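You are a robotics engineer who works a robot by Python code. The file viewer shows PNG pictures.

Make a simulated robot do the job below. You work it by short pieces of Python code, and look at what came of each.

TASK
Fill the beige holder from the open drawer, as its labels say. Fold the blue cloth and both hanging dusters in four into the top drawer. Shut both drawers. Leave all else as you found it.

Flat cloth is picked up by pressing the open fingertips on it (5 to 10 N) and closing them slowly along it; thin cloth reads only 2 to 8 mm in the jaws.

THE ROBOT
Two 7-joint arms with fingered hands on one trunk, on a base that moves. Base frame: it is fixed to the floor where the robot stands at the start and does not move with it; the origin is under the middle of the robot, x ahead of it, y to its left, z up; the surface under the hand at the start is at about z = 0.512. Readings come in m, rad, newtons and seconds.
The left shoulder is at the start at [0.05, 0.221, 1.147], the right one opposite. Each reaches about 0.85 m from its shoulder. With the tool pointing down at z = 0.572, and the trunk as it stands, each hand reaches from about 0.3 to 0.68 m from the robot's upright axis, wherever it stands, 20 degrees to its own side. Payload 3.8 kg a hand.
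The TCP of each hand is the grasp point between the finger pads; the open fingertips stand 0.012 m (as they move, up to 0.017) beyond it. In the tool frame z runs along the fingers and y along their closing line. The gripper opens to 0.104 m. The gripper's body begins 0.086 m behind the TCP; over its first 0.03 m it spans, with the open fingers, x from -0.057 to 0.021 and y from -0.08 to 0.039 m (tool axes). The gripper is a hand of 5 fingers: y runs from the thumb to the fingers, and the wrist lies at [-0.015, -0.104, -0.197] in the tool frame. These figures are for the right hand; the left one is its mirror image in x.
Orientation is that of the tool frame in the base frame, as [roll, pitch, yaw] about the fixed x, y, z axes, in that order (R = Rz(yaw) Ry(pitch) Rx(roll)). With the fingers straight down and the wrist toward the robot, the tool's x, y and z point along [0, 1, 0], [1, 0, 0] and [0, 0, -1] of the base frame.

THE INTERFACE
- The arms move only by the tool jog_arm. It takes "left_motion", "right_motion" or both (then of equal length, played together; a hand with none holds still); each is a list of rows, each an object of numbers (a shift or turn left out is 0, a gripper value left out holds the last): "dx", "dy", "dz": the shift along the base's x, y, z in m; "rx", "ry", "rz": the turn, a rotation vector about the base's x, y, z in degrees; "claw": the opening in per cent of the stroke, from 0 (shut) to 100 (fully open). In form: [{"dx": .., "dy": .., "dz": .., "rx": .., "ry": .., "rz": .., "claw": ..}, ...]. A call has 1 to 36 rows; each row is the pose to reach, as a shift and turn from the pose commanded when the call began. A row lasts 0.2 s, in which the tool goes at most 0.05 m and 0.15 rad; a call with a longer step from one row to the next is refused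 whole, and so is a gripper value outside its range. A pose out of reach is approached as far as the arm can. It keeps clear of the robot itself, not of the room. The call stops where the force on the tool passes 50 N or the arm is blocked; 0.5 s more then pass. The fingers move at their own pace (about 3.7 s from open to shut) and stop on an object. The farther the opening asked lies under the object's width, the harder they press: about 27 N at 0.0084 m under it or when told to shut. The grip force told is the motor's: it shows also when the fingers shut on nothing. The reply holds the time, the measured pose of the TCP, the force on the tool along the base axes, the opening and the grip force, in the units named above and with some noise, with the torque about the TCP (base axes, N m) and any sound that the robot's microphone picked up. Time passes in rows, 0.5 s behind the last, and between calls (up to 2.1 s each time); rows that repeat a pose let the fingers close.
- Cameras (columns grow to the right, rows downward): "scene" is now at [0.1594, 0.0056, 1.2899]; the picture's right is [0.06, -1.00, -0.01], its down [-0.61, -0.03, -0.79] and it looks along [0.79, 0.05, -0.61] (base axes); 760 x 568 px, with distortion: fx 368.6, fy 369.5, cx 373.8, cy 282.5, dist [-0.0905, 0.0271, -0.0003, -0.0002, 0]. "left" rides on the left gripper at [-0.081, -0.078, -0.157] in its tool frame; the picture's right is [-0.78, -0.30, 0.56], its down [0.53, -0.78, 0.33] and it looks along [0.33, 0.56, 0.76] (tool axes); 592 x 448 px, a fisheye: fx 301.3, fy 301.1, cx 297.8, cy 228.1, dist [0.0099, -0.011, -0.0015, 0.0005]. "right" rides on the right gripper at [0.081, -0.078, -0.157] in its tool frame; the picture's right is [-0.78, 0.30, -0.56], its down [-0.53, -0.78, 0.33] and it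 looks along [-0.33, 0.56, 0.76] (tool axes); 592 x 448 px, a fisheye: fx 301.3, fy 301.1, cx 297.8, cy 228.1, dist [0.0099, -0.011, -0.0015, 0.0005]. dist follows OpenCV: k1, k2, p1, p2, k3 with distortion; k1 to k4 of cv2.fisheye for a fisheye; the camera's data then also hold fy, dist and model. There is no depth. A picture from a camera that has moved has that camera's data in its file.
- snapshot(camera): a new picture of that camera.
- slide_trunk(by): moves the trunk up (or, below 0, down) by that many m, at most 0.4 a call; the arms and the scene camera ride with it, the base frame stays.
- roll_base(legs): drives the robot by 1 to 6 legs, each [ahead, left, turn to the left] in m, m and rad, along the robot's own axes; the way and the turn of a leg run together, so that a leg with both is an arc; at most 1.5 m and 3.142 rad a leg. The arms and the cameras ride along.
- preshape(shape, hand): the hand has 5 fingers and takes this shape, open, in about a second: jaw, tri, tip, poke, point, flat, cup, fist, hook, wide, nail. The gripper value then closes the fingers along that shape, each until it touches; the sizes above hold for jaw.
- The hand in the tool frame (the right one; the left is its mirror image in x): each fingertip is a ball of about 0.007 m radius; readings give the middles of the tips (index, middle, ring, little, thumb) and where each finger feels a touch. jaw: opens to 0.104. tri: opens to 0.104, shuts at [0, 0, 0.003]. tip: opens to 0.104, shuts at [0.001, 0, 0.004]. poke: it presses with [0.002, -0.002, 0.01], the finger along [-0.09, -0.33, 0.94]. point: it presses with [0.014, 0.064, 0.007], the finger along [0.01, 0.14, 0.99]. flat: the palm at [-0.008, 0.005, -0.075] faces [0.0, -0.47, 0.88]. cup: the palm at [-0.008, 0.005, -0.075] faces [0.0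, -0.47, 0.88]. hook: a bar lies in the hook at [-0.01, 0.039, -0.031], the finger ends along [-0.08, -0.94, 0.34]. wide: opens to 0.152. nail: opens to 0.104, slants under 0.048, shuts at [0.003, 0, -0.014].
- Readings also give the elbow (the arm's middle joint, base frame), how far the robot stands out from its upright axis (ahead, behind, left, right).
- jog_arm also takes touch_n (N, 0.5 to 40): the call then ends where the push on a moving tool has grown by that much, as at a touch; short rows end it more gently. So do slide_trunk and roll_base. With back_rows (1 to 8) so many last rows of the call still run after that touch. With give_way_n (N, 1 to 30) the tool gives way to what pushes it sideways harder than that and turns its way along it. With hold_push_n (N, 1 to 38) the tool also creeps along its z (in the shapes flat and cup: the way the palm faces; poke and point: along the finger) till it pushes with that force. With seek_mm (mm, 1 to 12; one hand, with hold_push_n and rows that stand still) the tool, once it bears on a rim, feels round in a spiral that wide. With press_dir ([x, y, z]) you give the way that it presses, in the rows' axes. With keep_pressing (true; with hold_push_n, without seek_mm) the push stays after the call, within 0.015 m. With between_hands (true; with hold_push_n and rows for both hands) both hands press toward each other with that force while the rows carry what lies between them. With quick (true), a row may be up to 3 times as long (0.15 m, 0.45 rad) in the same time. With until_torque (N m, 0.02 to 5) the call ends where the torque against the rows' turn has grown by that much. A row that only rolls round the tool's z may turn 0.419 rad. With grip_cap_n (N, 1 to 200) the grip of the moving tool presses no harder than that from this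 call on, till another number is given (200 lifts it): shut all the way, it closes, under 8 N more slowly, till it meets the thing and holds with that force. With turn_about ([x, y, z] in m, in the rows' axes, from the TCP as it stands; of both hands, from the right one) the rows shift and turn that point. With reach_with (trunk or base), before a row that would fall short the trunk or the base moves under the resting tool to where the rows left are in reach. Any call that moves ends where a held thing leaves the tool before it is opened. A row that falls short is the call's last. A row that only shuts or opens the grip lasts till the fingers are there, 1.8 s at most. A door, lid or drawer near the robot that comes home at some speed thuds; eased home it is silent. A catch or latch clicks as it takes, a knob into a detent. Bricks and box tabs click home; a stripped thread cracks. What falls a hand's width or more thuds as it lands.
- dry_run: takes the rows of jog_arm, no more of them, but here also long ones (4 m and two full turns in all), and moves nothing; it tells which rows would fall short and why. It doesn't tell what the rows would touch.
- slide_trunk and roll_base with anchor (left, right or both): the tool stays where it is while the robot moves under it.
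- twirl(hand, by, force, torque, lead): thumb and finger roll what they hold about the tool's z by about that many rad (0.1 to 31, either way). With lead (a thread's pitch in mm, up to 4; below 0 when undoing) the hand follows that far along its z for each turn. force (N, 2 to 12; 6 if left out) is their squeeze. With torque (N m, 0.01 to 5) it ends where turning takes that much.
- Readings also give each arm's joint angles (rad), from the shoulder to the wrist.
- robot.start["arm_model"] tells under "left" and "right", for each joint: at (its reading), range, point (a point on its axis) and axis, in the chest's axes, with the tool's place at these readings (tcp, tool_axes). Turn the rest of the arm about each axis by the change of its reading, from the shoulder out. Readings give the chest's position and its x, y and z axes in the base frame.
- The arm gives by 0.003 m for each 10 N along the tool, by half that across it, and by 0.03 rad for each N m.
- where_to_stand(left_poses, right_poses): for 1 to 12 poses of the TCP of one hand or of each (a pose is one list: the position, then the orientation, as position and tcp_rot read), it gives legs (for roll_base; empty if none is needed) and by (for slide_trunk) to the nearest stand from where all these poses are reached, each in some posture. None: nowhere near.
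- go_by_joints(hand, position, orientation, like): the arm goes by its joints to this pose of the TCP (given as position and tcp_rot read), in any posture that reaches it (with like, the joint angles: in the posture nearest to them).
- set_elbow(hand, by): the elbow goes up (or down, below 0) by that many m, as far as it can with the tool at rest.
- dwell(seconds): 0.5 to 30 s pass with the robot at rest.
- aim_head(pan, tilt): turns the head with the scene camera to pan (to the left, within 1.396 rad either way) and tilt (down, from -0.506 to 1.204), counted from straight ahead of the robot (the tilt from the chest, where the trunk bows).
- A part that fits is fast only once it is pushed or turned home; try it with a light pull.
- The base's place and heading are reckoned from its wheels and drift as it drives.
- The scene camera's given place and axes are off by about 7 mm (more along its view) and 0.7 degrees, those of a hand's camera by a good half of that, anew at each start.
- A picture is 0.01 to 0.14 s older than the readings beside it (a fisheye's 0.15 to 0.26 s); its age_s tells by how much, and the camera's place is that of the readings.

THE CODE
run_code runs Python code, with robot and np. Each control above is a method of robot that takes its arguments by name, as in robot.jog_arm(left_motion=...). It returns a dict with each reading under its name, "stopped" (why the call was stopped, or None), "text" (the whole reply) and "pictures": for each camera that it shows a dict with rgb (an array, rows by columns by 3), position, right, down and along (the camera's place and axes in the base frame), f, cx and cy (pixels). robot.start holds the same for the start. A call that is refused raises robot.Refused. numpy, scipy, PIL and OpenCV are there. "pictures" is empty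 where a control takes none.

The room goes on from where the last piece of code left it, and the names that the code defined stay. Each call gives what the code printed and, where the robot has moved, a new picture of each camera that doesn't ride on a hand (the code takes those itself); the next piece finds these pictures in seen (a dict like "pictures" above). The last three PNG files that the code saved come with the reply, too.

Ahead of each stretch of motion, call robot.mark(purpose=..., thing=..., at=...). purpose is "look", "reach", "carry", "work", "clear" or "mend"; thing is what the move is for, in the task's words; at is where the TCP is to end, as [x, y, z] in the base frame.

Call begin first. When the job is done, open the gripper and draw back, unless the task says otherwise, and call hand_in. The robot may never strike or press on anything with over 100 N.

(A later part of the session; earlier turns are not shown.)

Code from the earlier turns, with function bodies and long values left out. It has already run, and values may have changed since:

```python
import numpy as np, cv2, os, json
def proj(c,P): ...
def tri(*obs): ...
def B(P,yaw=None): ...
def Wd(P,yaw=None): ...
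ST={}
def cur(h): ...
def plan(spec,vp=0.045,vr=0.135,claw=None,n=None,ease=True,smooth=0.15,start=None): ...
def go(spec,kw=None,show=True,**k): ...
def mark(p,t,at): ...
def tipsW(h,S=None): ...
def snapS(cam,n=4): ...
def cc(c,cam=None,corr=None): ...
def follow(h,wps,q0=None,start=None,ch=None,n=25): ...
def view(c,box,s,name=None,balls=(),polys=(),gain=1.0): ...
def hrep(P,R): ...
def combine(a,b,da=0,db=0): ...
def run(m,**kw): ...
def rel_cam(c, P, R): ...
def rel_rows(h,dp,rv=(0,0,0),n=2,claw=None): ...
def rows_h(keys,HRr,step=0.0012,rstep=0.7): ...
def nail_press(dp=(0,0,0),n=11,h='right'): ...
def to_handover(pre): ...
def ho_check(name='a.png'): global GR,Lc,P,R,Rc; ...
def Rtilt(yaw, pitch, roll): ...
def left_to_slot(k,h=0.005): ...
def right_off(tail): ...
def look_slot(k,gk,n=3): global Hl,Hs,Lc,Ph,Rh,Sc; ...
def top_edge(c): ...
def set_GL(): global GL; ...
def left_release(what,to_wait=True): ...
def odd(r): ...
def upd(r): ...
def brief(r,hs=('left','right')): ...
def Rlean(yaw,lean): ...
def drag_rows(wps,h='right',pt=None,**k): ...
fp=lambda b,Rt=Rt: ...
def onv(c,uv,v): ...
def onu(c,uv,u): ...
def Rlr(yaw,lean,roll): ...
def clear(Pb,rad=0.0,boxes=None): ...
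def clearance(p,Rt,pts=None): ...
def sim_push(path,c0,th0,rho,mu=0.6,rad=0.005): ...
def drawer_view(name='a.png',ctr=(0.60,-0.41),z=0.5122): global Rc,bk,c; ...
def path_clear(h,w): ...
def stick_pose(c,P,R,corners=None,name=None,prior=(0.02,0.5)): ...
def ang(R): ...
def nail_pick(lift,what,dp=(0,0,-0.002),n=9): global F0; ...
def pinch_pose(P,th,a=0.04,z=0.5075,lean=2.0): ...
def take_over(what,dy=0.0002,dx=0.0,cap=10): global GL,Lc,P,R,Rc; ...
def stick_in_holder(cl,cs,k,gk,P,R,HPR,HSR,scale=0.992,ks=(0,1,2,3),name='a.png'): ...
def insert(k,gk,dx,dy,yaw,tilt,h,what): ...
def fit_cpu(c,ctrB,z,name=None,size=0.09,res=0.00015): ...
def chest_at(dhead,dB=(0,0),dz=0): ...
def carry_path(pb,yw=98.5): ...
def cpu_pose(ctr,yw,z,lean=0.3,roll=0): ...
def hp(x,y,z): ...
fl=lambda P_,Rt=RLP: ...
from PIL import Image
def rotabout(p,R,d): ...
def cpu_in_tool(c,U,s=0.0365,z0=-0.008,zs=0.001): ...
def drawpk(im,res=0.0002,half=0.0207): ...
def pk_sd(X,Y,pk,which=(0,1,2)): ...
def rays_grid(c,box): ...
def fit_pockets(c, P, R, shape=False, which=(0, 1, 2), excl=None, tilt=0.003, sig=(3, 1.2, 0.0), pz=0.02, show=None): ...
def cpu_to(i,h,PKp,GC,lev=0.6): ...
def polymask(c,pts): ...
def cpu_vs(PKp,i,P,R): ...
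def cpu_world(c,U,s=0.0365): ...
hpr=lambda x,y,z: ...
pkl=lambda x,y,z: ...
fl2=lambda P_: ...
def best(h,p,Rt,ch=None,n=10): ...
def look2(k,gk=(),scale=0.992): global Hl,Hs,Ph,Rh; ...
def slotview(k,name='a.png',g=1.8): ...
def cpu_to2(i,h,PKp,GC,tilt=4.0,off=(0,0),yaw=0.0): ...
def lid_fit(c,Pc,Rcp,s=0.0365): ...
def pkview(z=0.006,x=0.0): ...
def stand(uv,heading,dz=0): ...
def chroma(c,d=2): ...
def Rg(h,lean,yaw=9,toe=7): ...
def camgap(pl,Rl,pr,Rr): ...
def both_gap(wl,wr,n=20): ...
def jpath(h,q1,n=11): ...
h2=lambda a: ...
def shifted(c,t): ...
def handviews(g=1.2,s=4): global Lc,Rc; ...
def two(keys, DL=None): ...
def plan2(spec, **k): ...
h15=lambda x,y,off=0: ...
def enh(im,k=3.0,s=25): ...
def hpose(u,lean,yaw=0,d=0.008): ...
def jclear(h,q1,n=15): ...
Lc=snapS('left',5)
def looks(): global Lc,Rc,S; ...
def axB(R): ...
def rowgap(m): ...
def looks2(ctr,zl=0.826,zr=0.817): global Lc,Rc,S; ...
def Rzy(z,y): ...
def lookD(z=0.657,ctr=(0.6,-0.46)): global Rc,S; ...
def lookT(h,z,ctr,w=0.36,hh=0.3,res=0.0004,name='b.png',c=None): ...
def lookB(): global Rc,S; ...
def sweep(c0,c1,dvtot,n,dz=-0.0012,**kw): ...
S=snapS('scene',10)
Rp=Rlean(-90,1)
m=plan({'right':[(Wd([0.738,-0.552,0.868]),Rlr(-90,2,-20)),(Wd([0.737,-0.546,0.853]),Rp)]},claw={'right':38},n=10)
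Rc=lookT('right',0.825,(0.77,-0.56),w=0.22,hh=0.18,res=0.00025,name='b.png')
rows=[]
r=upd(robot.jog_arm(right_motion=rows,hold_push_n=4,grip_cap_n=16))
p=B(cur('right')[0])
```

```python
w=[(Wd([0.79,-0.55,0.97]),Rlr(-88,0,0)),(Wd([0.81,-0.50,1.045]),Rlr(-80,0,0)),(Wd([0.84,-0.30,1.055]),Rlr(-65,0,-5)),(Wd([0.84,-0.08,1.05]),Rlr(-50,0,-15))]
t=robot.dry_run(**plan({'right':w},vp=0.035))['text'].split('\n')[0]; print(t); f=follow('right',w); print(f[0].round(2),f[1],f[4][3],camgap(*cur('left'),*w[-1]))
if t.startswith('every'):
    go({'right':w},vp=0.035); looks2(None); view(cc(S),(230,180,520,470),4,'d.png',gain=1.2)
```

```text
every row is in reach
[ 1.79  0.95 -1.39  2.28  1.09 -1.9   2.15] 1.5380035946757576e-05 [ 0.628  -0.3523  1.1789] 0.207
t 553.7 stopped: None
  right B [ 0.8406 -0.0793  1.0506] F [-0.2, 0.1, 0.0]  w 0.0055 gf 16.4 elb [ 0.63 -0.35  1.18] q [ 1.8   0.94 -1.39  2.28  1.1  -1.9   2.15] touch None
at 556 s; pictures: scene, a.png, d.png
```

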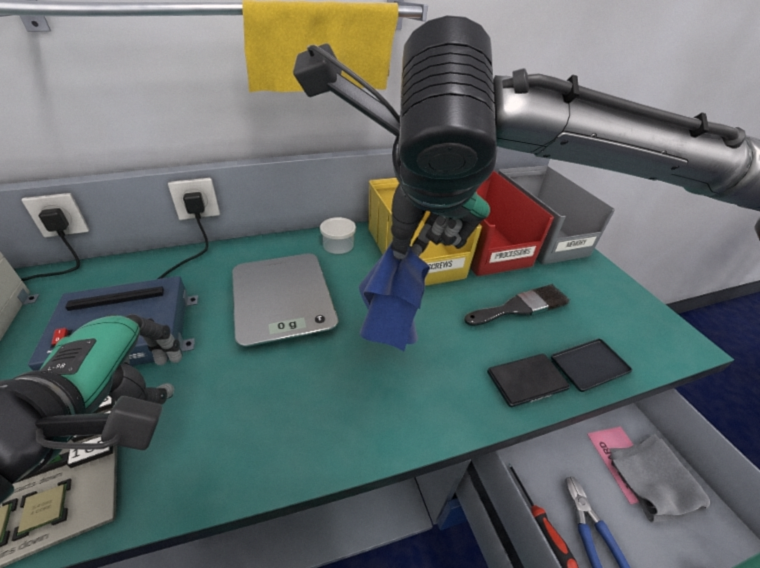

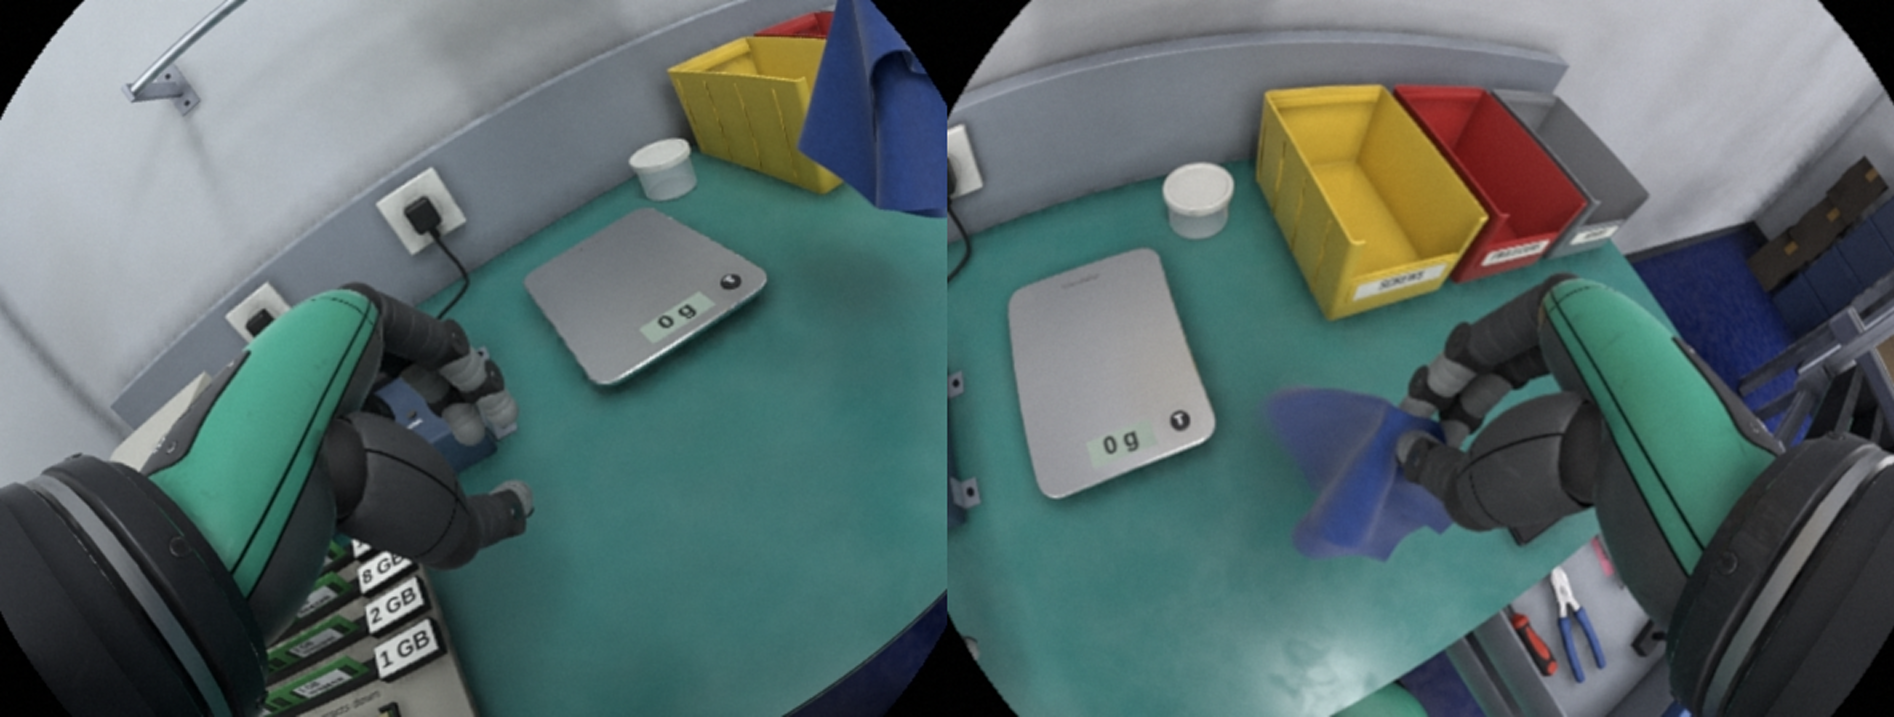

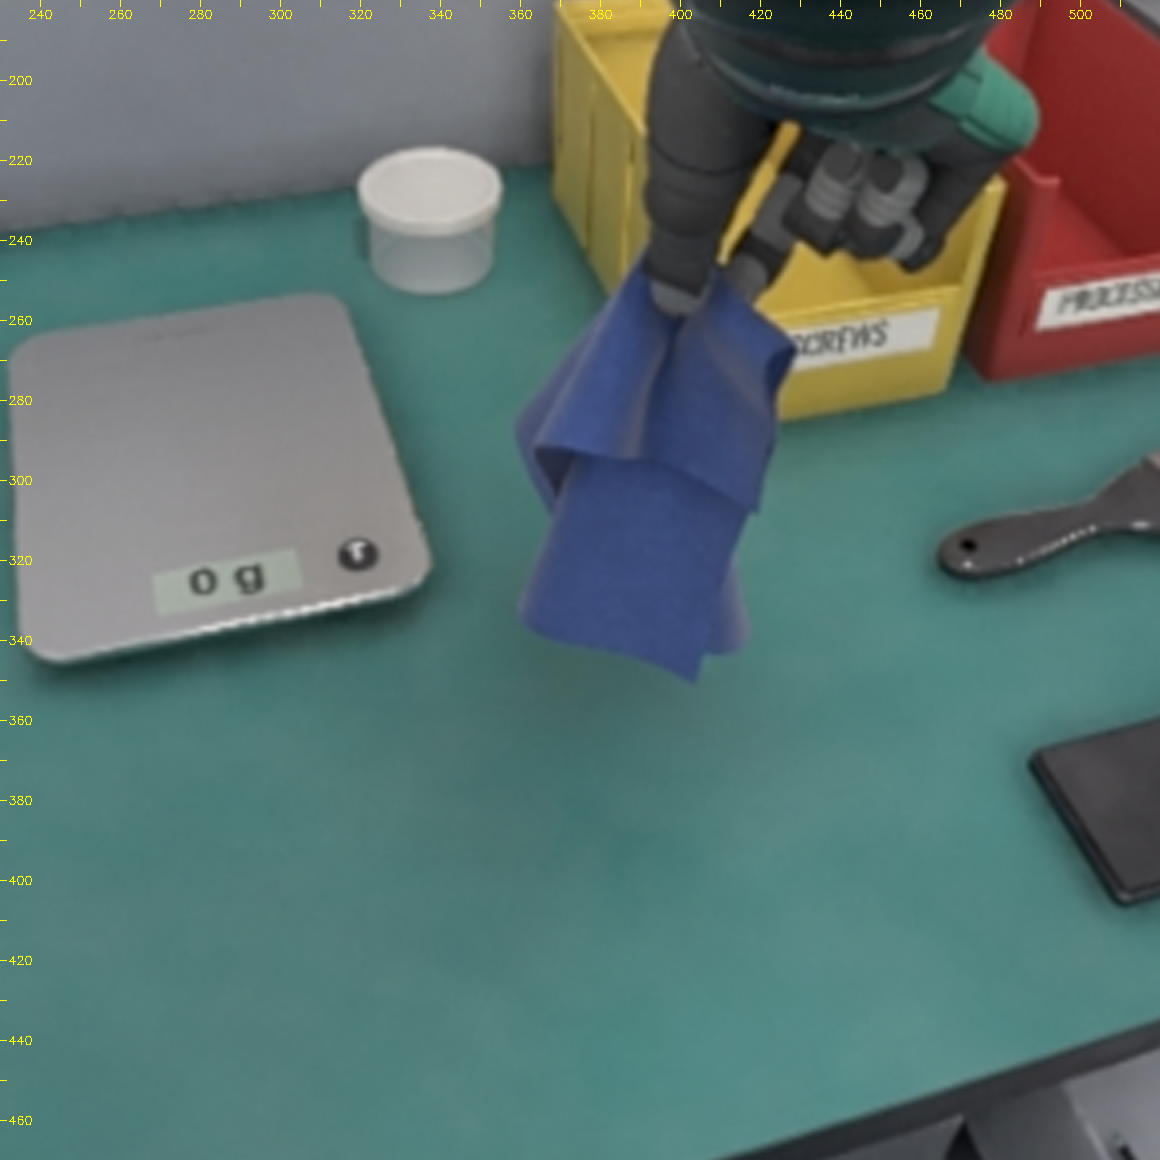

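```python
looks2(None)
a=view(cc(S),(340,230,450,370),7,None,gain=1.5); b=view(cc(Rc),(180,220,340,360),7,None,gain=1.6); Image.fromarray(np.hstack([a,b])).save('d.png')
view(cc(Lc),(480,0,592,150),6,'e.png',gain=1.6)
for P in [(0.86,-0.05,1.05),(0.84,-0.08,1.05),(0.88,-0.1,1.05)]:
  for yaw,lean,roll in [(-90,-25,0),(-105,-25,0),(-105,-35,0),(-90,-25,-15),(-120,-35,0),(-105,-35,15)]:
    w=[(Wd(P),Rlr(yaw,lean,roll))]; f=follow('right',w); print(P,yaw,lean,roll,f[0].round(2),round(f[1],3))
```

```text
(0.86, -0.05, 1.05) -90 -25 0 [ 1.88  0.74 -1.45  1.78  1.65 -1.96  2.61] 0.0
(0.86, -0.05, 1.05) -105 -25 0 [ 1.91  0.72 -1.49  1.76  1.72 -1.96  2.88] 0.0
(0.86, -0.05, 1.05) -105 -35 0 [ 1.71  0.82 -1.25  1.84  1.66 -1.92  2.87] 0.0
(0.86, -0.05, 1.05) -90 -25 -15 [ 1.76  0.8  -1.31  1.99  1.44 -1.95  2.83] 0.0
(0.86, -0.05, 1.05) -120 -35 0 [ 2.59  0.66 -2.31  1.85  2.19 -1.36  2.95] 0.0
(0.86, -0.05, 1.05) -105 -35 15 [ 1.79  0.76 -1.37  1.62  1.84 -1.96  2.62] 0.0
(0.84, -0.08, 1.05) -90 -25 0 [ 1.9   0.86 -1.46  1.89  1.67 -1.96  2.6 ] 0.0
(0.84, -0.08, 1.05) -105 -25 0 [ 1.93  0.84 -1.5   1.87  1.73 -1.96  2.87] 0.0
(0.84, -0.08, 1.05) -105 -35 0 [ 1.71  0.94 -1.24  1.93  1.69 -1.92  2.85] 0.0
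(0.84, -0.08, 1.05) -90 -25 -15 [ 1.75  0.92 -1.29  2.09  1.46 -1.95  2.81] 0.0
(0.84, -0.08, 1.05) -120 -35 0 [ 2.64  0.79 -2.33  1.95  2.13 -1.41  2.95] 0.0
(0.84, -0.08, 1.05) -105 -35 15 [ 1.81  0.88 -1.38  1.72  1.86 -1.96  2.61] 0.0
(0.88, -0.1, 1.05) -90 -25 0 [ 1.87  0.83 -1.45  1.73  1.59 -1.96  2.46] 0.0
(0.88, -0.1, 1.05) -105 -25 0 [ 1.92  0.81 -1.51  1.71  1.67 -1.96  2.73] 0.0
(0.88, -0.1, 1.05) -105 -35 0 [ 1.69  0.9  -1.23  1.77  1.62 -1.93  2.71] 0.0
(0.88, -0.1, 1.05) -90 -25 -15 [ 1.72  0.91 -1.27  1.95  1.39 -1.93  2.67] 0.0
(0.88, -0.1, 1.05) -120 -35 0 [ 2.17  0.91 -1.81  1.79  1.87 -1.67  2.95] 0.0
(0.88, -0.1, 1.05) -105 -35 15 [ 1.84  0.82 -1.44  1.54  1.82 -1.96  2.46] 0.0
at 556 s; pictures: a.png, d.png, e.png
```

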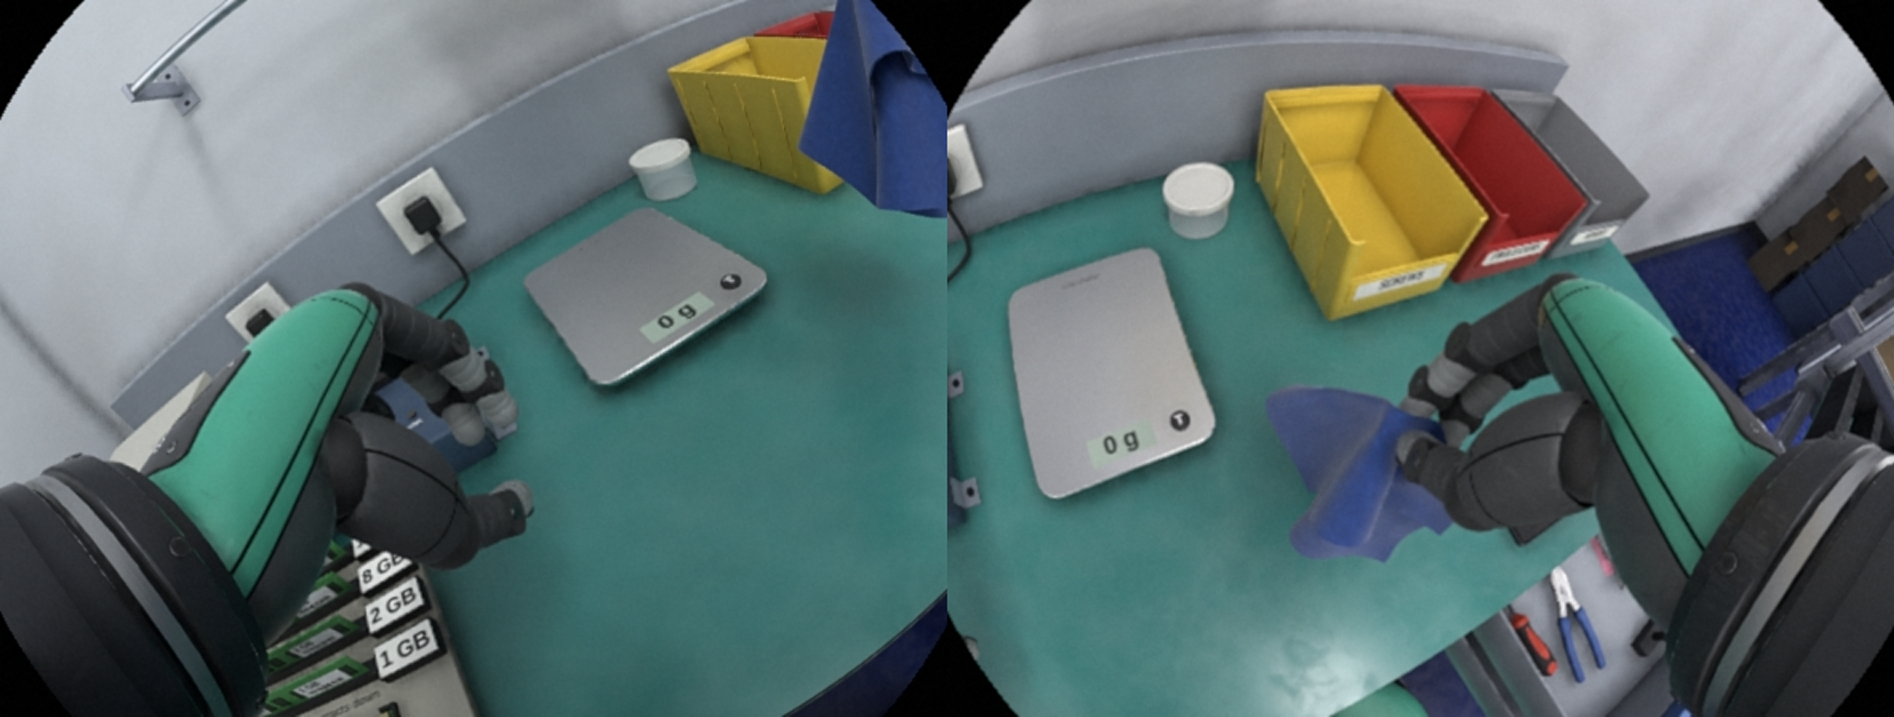

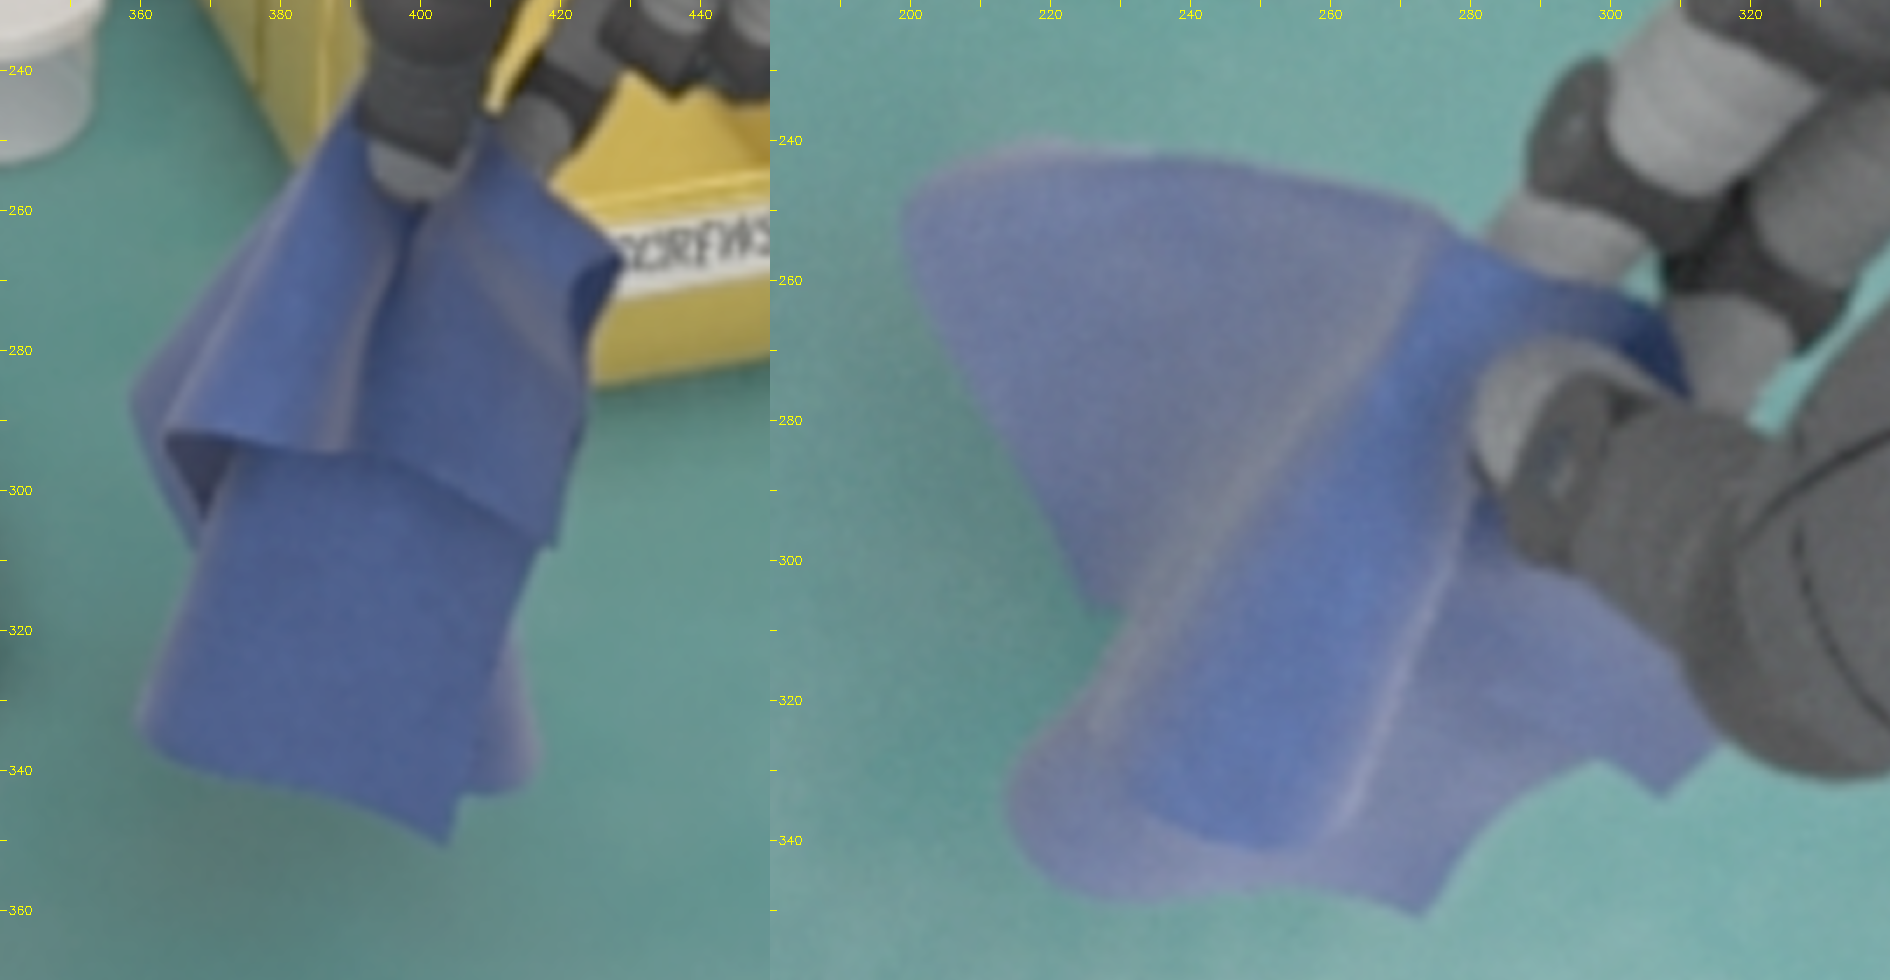

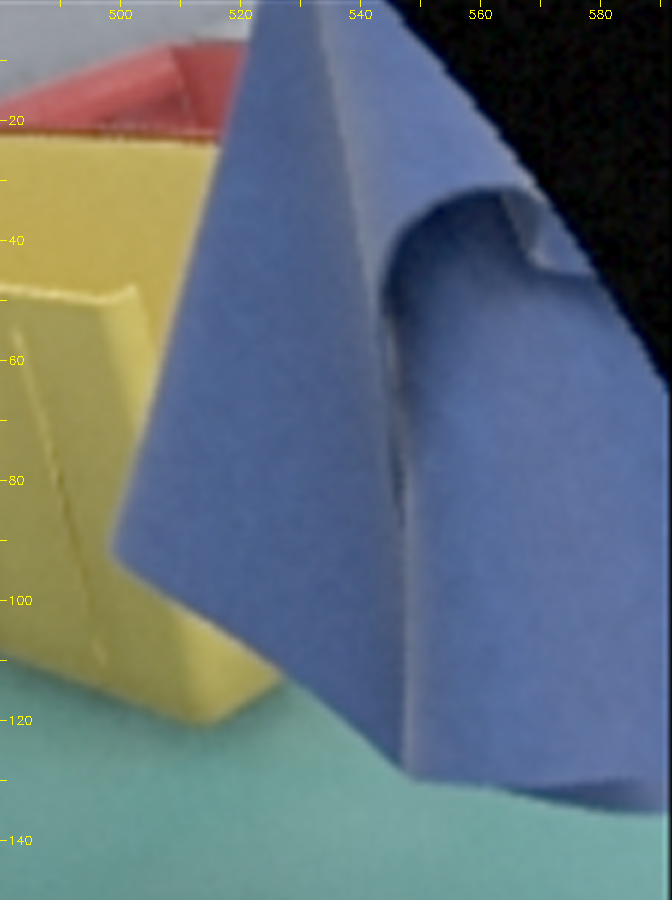

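```python
pts={'NR':[(S,(404,351)),(Rc,(273,361))],'NL':[(S,(419,308)),(Rc,(307,344))],'flapL':[(S,(361,335)),(Rc,(215,348))],'lobe':[(Lc,(498,92)),(Rc,(199,250)),(S,(358,288))],'FL':[(Lc,(548,129)),(Rc,(226,307)),(S,(367,308))],'FL2':[(Rc,(226,307)),(S,(367,308))],'pleat':[(S,(364,292)),(Rc,(232,345))],'mid bottom':[(S,(385,343)),(Rc,(250,357))]}
PP={}
for k,o in pts.items():
    P,e=tri(*o); PP[k]=P; print(k,B(P).round(3),e,round(np.linalg.norm(P-cur('right')[0]),3),proj(Lc,P).round())
```

```text
NR [ 0.796 -0.071  0.939] [0.0008, 0.0008] 0.12 [612. 126.]
NL [ 0.8   -0.084  1.006] [0.001, 0.001] 0.06 [607.  41.]
flapL [ 0.832 -0.027  0.942] [0.0, 0.0] 0.12 [554. 128.]
lobe [ 0.924 -0.052  0.942] [0.002, 0.0036, 0.0051] 0.14 [497.  93.]
FL [ 0.867 -0.052  0.932] [0.0134, 0.0054, 0.0153] 0.124 [541. 116.]
FL2 [ 0.86  -0.047  0.96 ] [0.0041, 0.0041] 0.098 [539.  91.]
pleat [ 0.826 -0.029  1.02 ] [0.001, 0.001] 0.06 [546.  31.]
mid bottom [ 0.81  -0.052  0.944] [0.0, 0.0] 0.114 [589. 123.]
at 556 s; pictures: none, as the robot has not moved
```

```python
for Pr in [(0.88,0.04,1.05),(0.88,0.10,1.05)]:
  for yaw,lean in [(-105,-30),(-95,-25),(165,-28),(150,-25)]:
    w=[(Wd(Pr),Rlr(yaw,lean,0))] if yaw<0 else [(Wd([0.86,-0.02,1.05]),Rlr(50,-10,0)),(Wd(Pr),Rlr(yaw,lean,0))]
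    f=follow('right',w); 
    d=np.radians(yaw+50); Rz=np.array([[np.cos(d),-np.sin(d)],[np.sin(d),np.cos(d)]])
    off=Rz@np.array([-0.032,0.022]); G=np.r_[np.array(Pr[:2])+off,0.958]; ly=140.7+(yaw+50); ly=(ly+180)%360-180
    for roll in (55,70):
        Rl=Rlr(ly,0,roll); g=follow('left',[(Wd(G)-0.06*Rl.apply([0,0,1]),Rl),(Wd(G),Rl)])
        print(Pr,yaw,'R',f[0].round(2),round(f[1],3),'| L yaw',round(ly),roll,g[0].round(2),round(g[1],3),'gap',camgap(Wd(G),Rl,*w[-1]))
```

```text
(0.88, 0.04, 1.05) -105 R [ 1.95  0.49 -1.55  1.6   1.77 -1.82  2.95] 0.0 | L yaw 86 55 [ 0.42 -0.25 -0.87  1.81 -1.11 -1.85  2.19] 0.016 gap 0.01
(0.88, 0.04, 1.05) -105 R [ 1.95  0.49 -1.55  1.6   1.77 -1.82  2.95] 0.0 | L yaw 86 70 [ 0.5  -0.06 -1.04  1.81 -1.08 -1.86  2.52] 0.019 gap 0.042
(0.88, 0.04, 1.05) -95 R [ 1.87  0.44 -1.45  1.55  1.65 -1.96  2.78] 0.0 | L yaw 96 55 [ 0.44 -0.35 -0.85  1.67 -1.22 -1.96  2.29] 0.017 gap 0.006
(0.88, 0.04, 1.05) -95 R [ 1.87  0.44 -1.45  1.55  1.65 -1.96  2.78] 0.0 | L yaw 96 70 [ 0.41 -0.25 -0.95  1.66 -1.31 -1.87  2.53] 0.019 gap 0.046
(0.88, 0.04, 1.05) 165 R [ 1.8   0.39 -1.36  1.47  1.8  -1.85 -1.73] 0.0 | L yaw -4 55 [ 0.7   0.46 -0.65  1.87  0.88 -0.91  1.05] 0.012 gap 0.008
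(0.88, 0.04, 1.05) 165 R [ 1.8   0.39 -1.36  1.47  1.8  -1.85 -1.73] 0.0 | L yaw -4 70 [ 0.62  0.5  -0.65  1.82  1.12 -0.64  0.95] 0.012 gap 0.043
(0.88, 0.04, 1.05) 150 R [ 1.79  0.38 -1.35  1.41  1.83 -1.82 -1.51] 0.0 | L yaw -19 55 [ 0.82  0.42 -0.67  1.67  1.26 -0.96  0.64] 0.012 gap 0.006
(0.88, 0.04, 1.05) 150 R [ 1.79  0.38 -1.35  1.41  1.83 -1.82 -1.51] 0.0 | L yaw -19 70 [ 0.73  0.42 -0.64  1.59  1.55 -0.83  0.49] 0.012 gap 0.046
(0.88, 0.1, 1.05) -105 R [ 2.16  0.29 -1.81  1.47  1.99 -1.64  2.95] 0.0 | L yaw 86 55 [ 0.39 -0.09 -0.81  1.99 -1.03 -1.85  2.14] 0.019 gap 0.01
(0.88, 0.1, 1.05) -105 R [ 2.16  0.29 -1.81  1.47  1.99 -1.64  2.95] 0.0 | L yaw 86 70 [ 0.49  0.13 -1.01  1.99 -0.99 -1.86  2.51] 0.023 gap 0.042
(0.88, 0.1, 1.05) -95 R [ 1.87  0.25 -1.45  1.42  1.65 -1.96  2.83] 0.0 | L yaw 96 55 [ 0.34 -0.27 -0.76  1.87 -1.25 -1.87  2.18] 0.02 gap 0.006
(0.88, 0.1, 1.05) -95 R [ 1.87  0.25 -1.45  1.42  1.65 -1.96  2.83] 0.0 | L yaw 96 70 [ 0.39 -0.07 -0.92  1.86 -1.23 -1.87  2.48] 0.023 gap 0.046
(0.88, 0.1, 1.05) 165 R [ 1.82  0.2  -1.38  1.32  1.79 -1.83 -1.7 ] 0.0 | L yaw -4 55 [ 0.66  0.62 -0.59  1.91  1.06 -0.87  0.95] 0.012 gap 0.008
(0.88, 0.1, 1.05) 165 R [ 1.82  0.2  -1.38  1.32  1.79 -1.83 -1.7 ] 0.0 | L yaw -4 70 [ 0.58  0.67 -0.59  1.85  1.37 -0.61  0.8 ] 0.012 gap 0.043
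(0.88, 0.1, 1.05) 150 R [ 1.81  0.2  -1.37  1.27  1.82 -1.8  -1.48] 0.0 | L yaw -19 55 [ 0.78  0.56 -0.61  1.7   1.42 -0.97  0.55] 0.012 gap 0.006
(0.88, 0.1, 1.05) 150 R [ 1.81  0.2  -1.37  1.27  1.82 -1.8  -1.48] 0.0 | L yaw -19 70 [ 0.7   0.55 -0.57  1.62  1.7  -0.88  0.39] 0.012 gap 0.046
at 556 s; pictures: none, as the robot has not moved
```

```python
for Pr,Rr_,lyaw,lroll in [((0.89,0.07,1.06),Rlr(-100,-28,10),82,82),((0.89,0.10,1.06),Rlr(-100,-28,10),80,80),((0.89,0.10,1.06),Rlr(-95,-25,15),75,80)]:
    G=np.array([Pr[0]-0.015,Pr[1]+0.045,0.965]); Rl=Rlr(lyaw,0,lroll); zl=B(Rl.apply([0,0,1]))
    wl=[(Wd([0.80,0.21,0.96]),Rlr(35,10,45)),(Wd(G-0.085*zl),Rl)]; wr=[(Wd(Pr),Rr_)]
    m=plan({'left':wl,'right':wr},vp=0.03,vr=0.12)
    print(len(m['left_motion']),robot.dry_run(**m)['text'].split('\n')[0],min(rowgap(m)),camgap(Wd(G),Rl,*wr[0]))
    print(robot.dry_run(**plan({'left':wl+[(Wd(G),Rl)],'right':wr},vp=0.05))['text'].split('\n')[0]); g=follow('left',wl+[(Wd(G),Rl)]); print(g[0].round(2),g[4][3].round(2),g[4][5].round(2),path_clear('left',wl))
```

```text
17 left hand would fall short: row 2, 3, 4, 5, 6, 7, 8, 9, 10, 11, 12, 13, 14, 15, 16, 17 (row 2: joint 4 at its end (1 is at the shoulder); short by 0.009 m and 0.122 rad; another posture of the arm reaches the last pose; with reach_with the robot looks for a place from which the rows are in reach) 0.14 0.101
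left hand would fall short: row 1, 2, 3, 4, 5, 6, 7, 8, 9, 10, 11, 12, 13, 14, 15 (row 1: joint 4 at its end (1 is at the shoulder); short by 0.003 m and 0.035 rad; another posture of the arm reaches the last pose; with reach_with the robot looks for a place from which the rows are in reach)
[ 0.57  0.2  -1.17  1.95 -1.03 -1.83  2.75] [0.57 0.34 0.9 ] [0.66 0.04 0.98] [0.139 0.113 0.161]
16 left hand would fall short: row 2, 3, 4, 5, 6, 7, 8, 9, 10, 11, 12, 13, 14, 15, 16 (row 2: joint 4 at its end (1 is at the shoulder); short by 0.009 m and 0.14 rad; another posture of the arm reaches the last pose; with reach_with the robot looks for a place from which the rows are in reach) 0.139 0.099
left hand would fall short: row 1, 2, 3, 4, 5, 6, 7, 8, 9, 10, 11, 12, 13, 14, 15 (row 1: joint 4 at its end (1 is at the shoulder); short by 0.003 m and 0.052 rad; another posture of the arm reaches the last pose; with reach_with the robot looks for a place from which the rows are in reach)
[ 0.59  0.34 -1.17  2.07 -0.92 -1.83  2.74] [0.57 0.38 0.91] [0.66 0.08 0.98] [0.139 0.121 0.169]
16 left hand would fall short: row 2, 3, 4, 5, 6, 7, 8, 9, 10, 11, 12, 13, 14, 15, 16 (row 2: joint 4 at its end (1 is at the shoulder); short by 0.009 m and 0.122 rad; another posture of the arm reaches the last pose; with reach_with the robot looks for a place from which the rows are in reach) 0.157 0.119
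left hand would fall short: row 1, 2, 3, 4, 5, 6, 7, 8, 9, 10, 11, 12, 13, 14 (row 1: joint 4 at its end (1 is at the shoulder); short by 0.003 m and 0.035 rad; another posture of the arm reaches the last pose; with reach_with the robot looks for a place from which the rows are in reach)
[ 0.71  0.45 -1.27  2.12 -0.78 -1.83  2.83] [0.59 0.41 0.93] [0.66 0.1  0.98] [0.139 0.121 0.169]
at 556 s; pictures: scene
```

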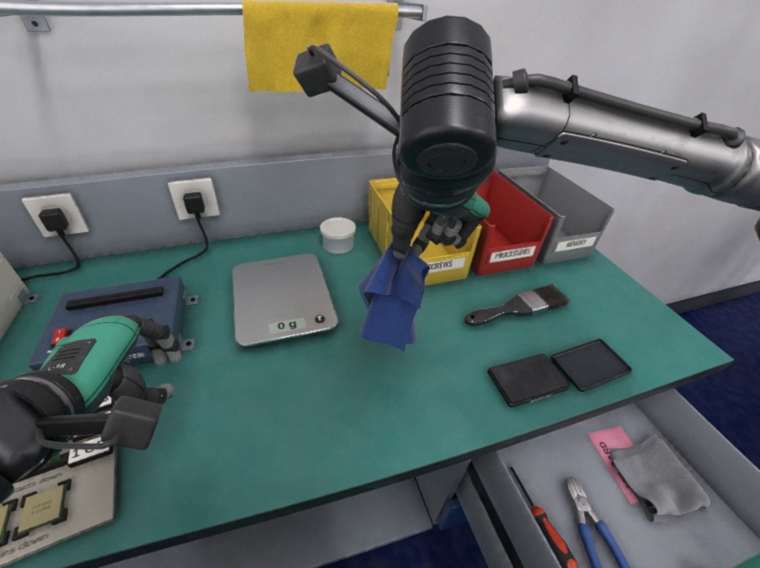

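```python
Pr=(0.89,0.07,1.06); Rr_=Rlr(-98,-27,12); G=np.array([0.872,0.112,0.965]); Rl=Rlr(80,0,80); zl=B(Rl.apply([0,0,1]))
for via in ([(Wd([0.85,0.17,0.95]),Rlr(20,15,20)),(Wd([0.83,0.13,0.955]),Rlr(55,5,50))],[(Wd([0.84,0.14,0.95]),Rlr(35,10,25))],[(Wd([0.85,0.13,0.95]),Rlr(30,10,35))]):
    wl=via+[(Wd(G-0.075*zl),Rl)]; wr=[(Wd(Pr),Rr_)]
    m=combine(plan({'left':wl}),plan({'right':wr},vp=0.025,vr=0.09),db=7)
    print(len(m['left_motion']),robot.dry_run(**m)['text'].split('\n')[0][:170],min(rowgap(m)))
```

```text
19 every row is in reach 0.122
19 every row is in reach 0.101
19 every row is in reach 0.12
at 556 s; pictures: scene
```

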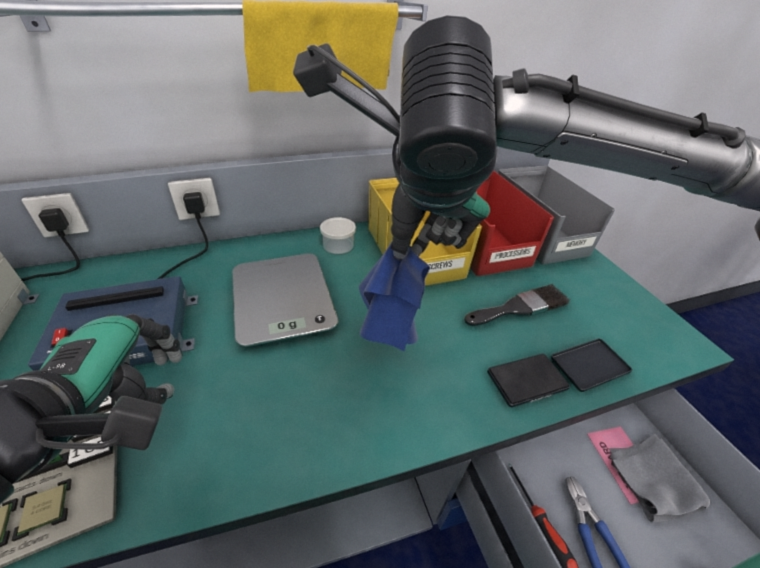

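```python
wl=[(Wd([0.85,0.17,0.95]),Rlr(20,15,20)),(Wd([0.83,0.13,0.955]),Rlr(55,5,50)),(Wd(G-0.08*zl),Rl)]
wr=[(Wd([0.885,-0.02,1.055]),Rlr(-75,-14,0)),(Wd(Pr),Rr_)]
m=combine(plan({'left':wl},claw={'left':34}),plan({'right':wr},vp=0.025,vr=0.09),db=7)
t=robot.dry_run(**m)['text'].split('\n')[0]; print(t,min(rowgap(m)))
if t.startswith('every'):
    mark('reach','blue cloth',Wd(G)); run(m); looks2(None); S=snapS('scene',4)
```

```text
every row is in reach 0.122
t 560.3 stopped: None
  left B [0.7939 0.1249 0.9792] F [-0.7, -0.3, -1.9]  w 0.0349 gf 0.1 elb [0.47 0.34 0.87] q [ 0.21  0.18 -1.12  2.21 -1.33 -1.73  2.55] touch None
  right B [0.8893 0.0696 1.06  ] F [-0.4, 0.1, 0.7]  w 0.0055 gf 16.2 elb [ 0.7  -0.18  1.27] q [ 2.13  0.26 -1.83  1.25  2.06 -1.81  2.55] touch None
at 562 s; pictures: scene, a.png
```

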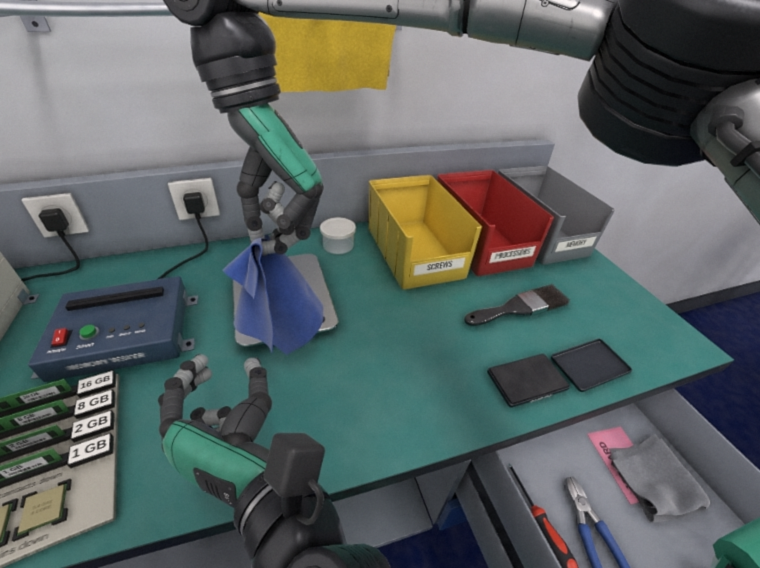

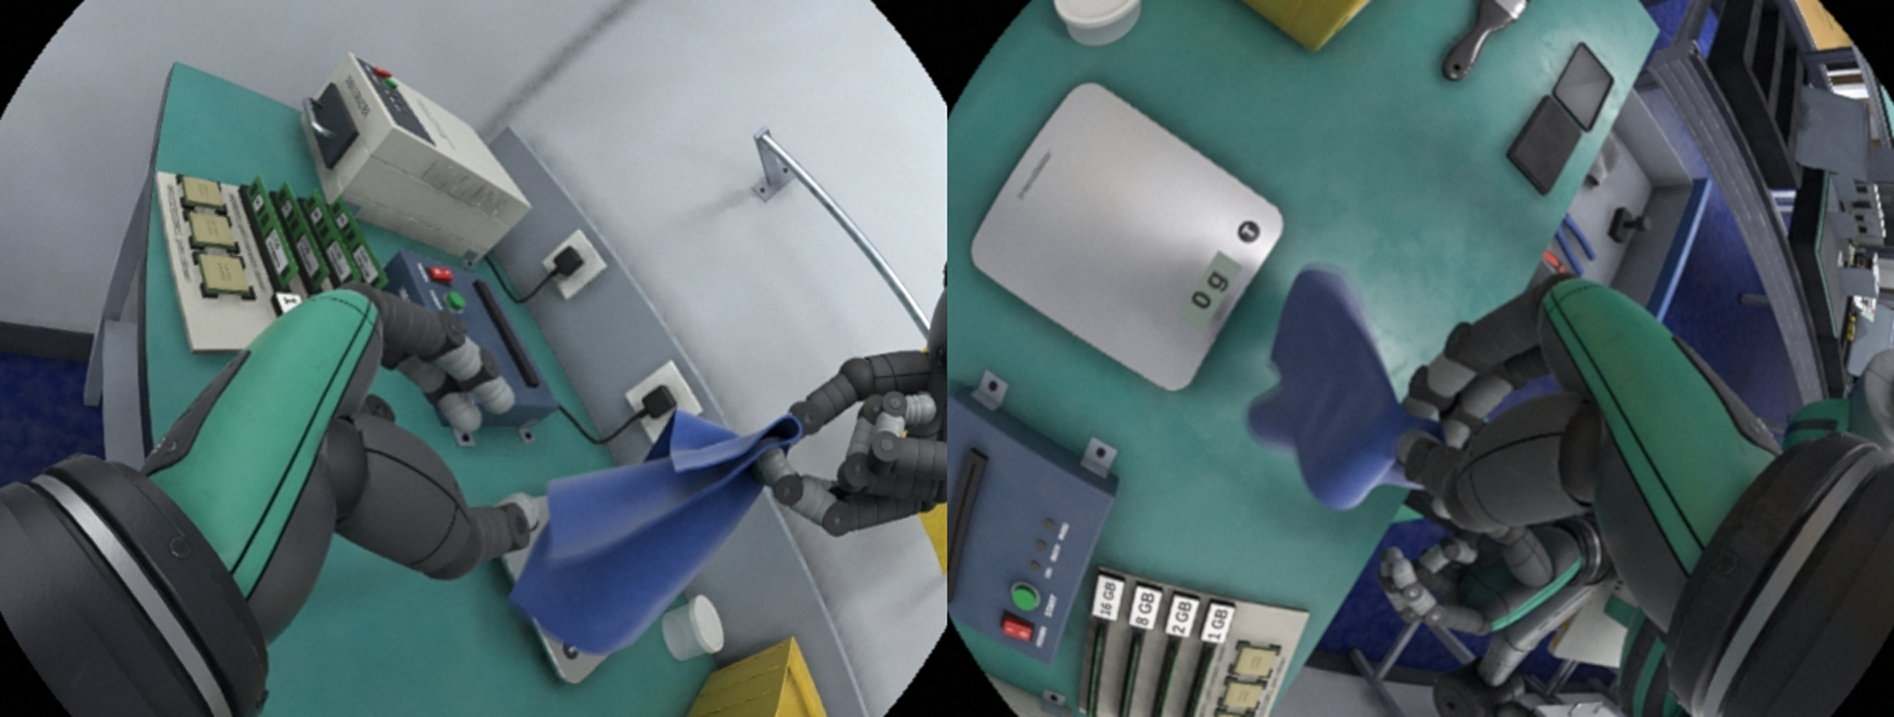

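```python
Lc=snapS('left',5); S=snapS('scene',5)
a=view(cc(Lc),(300,240,520,420),5,None,gain=1.3); b=view(cc(S),(200,220,350,400),5,None,gain=1.3); Image.fromarray(np.hstack([a,b])).save('f.png')
```

```text
at 562 s; pictures: f.png
```

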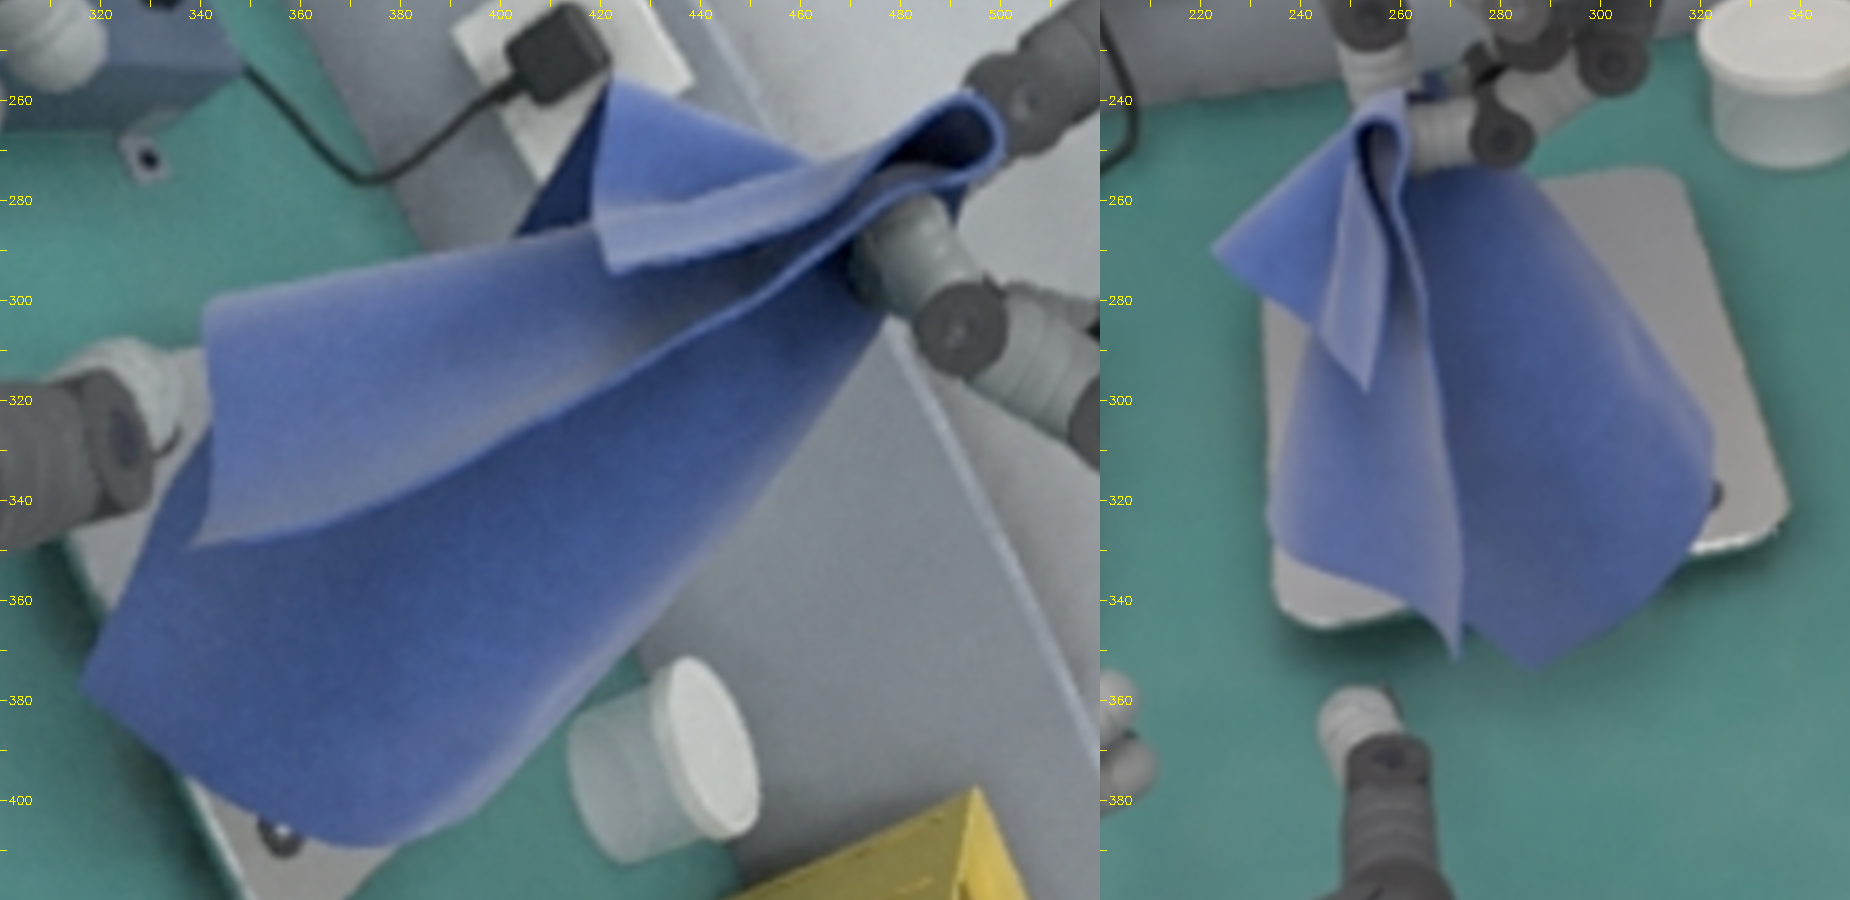

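```python
pts={'NR':[(S,(271,352)),(Lc,(338,350))],'NL':[(S,(253,298)),(Lc,(422,295))],'flapL':[(S,(234,326)),(Lc,(341,303))],'FR':[(S,(287,354)),(Lc,(316,377))],'edge':[(S,(271,322)),(Lc,(390,334))],'bot':[(S,(255,337)),(Lc,(342,326))],'thumb':[(S,(252,365)),(Lc,(325,319))],'loop':[(S,(255,243)),(Lc,(496,262))]}
for k,o in pts.items():
    P,e=tri(*o); PP[k]=P; print(k,B(P).round(3),e,round(np.linalg.norm(P-cur('right')[0]),3))
print(B(np.array(tipsW('left'))), proj(S,np.array(tipsW('left'))),proj(Lc,np.array(tipsW('left'))))
```

```text
NR [0.801 0.079 0.98 ] [0.0027, 0.0027] 0.119
NL [0.829 0.085 1.035] [0.0042, 0.0042] 0.067
flapL [0.878 0.12  0.953] [0.005, 0.005] 0.119
FR [0.848 0.065 0.916] [0.0011, 0.0011] 0.15
edge [0.817 0.073 1.009] [0.0031, 0.0031] 0.089
bot [0.84  0.095 0.966] [0.0032, 0.0032] 0.109
thumb [0.775 0.097 0.999] [0.0032, 0.0032] 0.133
loop [0.854 0.075 1.085] [0.0028, 0.0028] 0.043
[[0.8038 0.1486 0.9877]
 [0.8007 0.149  0.9698]
 [0.7334 0.129  0.9643]
 [0.7257 0.129  0.955 ]
 [0.7924 0.0993 0.9786]] [[204.3466 358.1066]
 [208.318  371.0738]
 [229.9613 426.8684]
 [232.4175 439.0048]
 [255.0006 362.8789]] [[300.8653 246.6412]
 [280.6747 260.0557]
 [205.1794 294.7719]
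 [185.3312 303.1036]
 [312.9215 320.3835]]
at 562 s; pictures: none, as the robot has not moved
```

```python
for k,o in pts.items():
    P,e=tri(*[(cc(c),p) for c,p in o]); PP[k]=P; print(k,B(P).round(3),e,round(np.linalg.norm(P-cur('right')[0]),3))
print(proj(cc(S),np.array(tipsW('left')))[[0,1,4]],proj(cc(Lc),np.array(tipsW('left')))[[0,1,4]])
```

```text
NR [0.812 0.081 0.967] [0.0013, 0.0013] 0.121
NL [0.836 0.088 1.03 ] [0.0026, 0.0026] 0.064
flapL [0.888 0.123 0.943] [0.0031, 0.0031] 0.129
FR [0.864 0.067 0.896] [0.0, 0.0] 0.166
edge [0.825 0.075 1.001] [0.0017, 0.0017] 0.088
bot [0.85  0.098 0.955] [0.0015, 0.0015] 0.115
thumb [0.782 0.1   0.989] [0.0013, 0.0013] 0.132
loop [0.859 0.077 1.082] [0.0013, 0.0013] 0.038
[[204.3466 358.1066]
 [208.318  371.0738]
 [255.0006 362.8789]] [[308.5188 248.8354]
 [288.0887 262.2005]
 [321.3535 322.5718]]
at 562 s; pictures: none, as the robot has not moved
```

```python
Rl=Rlr(90,0,80); G=np.array([0.846,0.085,0.972])
wl=[(Wd([0.792,0.09,0.977]),Rlr(87,0,80)),(Wd([0.815,0.083,0.975]),Rl),(Wd(G),Rl)]
t=robot.dry_run(**plan({'left':wl},vp=0.02))['text'].split('\n')[0]; print(t,camgap(Wd(G),Rl,*cur('right')))
if t.startswith('every'):
    go({'left':wl},vp=0.018)
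    Lc=snapS('left',5); S=snapS('scene',5)
    a=view(cc(Lc),(240,200,460,380),5,None,gain=1.3); b=view(cc(S),(200,220,350,400),5,None,gain=1.3); Image.fromarray(np.hstack([a,b])).save('f.png')
```

```text
every row is in reach 0.106
t 564.0 stopped: None
  left B [0.8465 0.0858 0.9717] F [-0.9, -0.2, -1.8]  w 0.0349 gf 0.1 elb [0.55 0.28 0.89] q [ 0.49 -0.02 -1.15  1.83 -1.23 -1.95  2.66] touch None
at 565 s; pictures: scene, f.png
```

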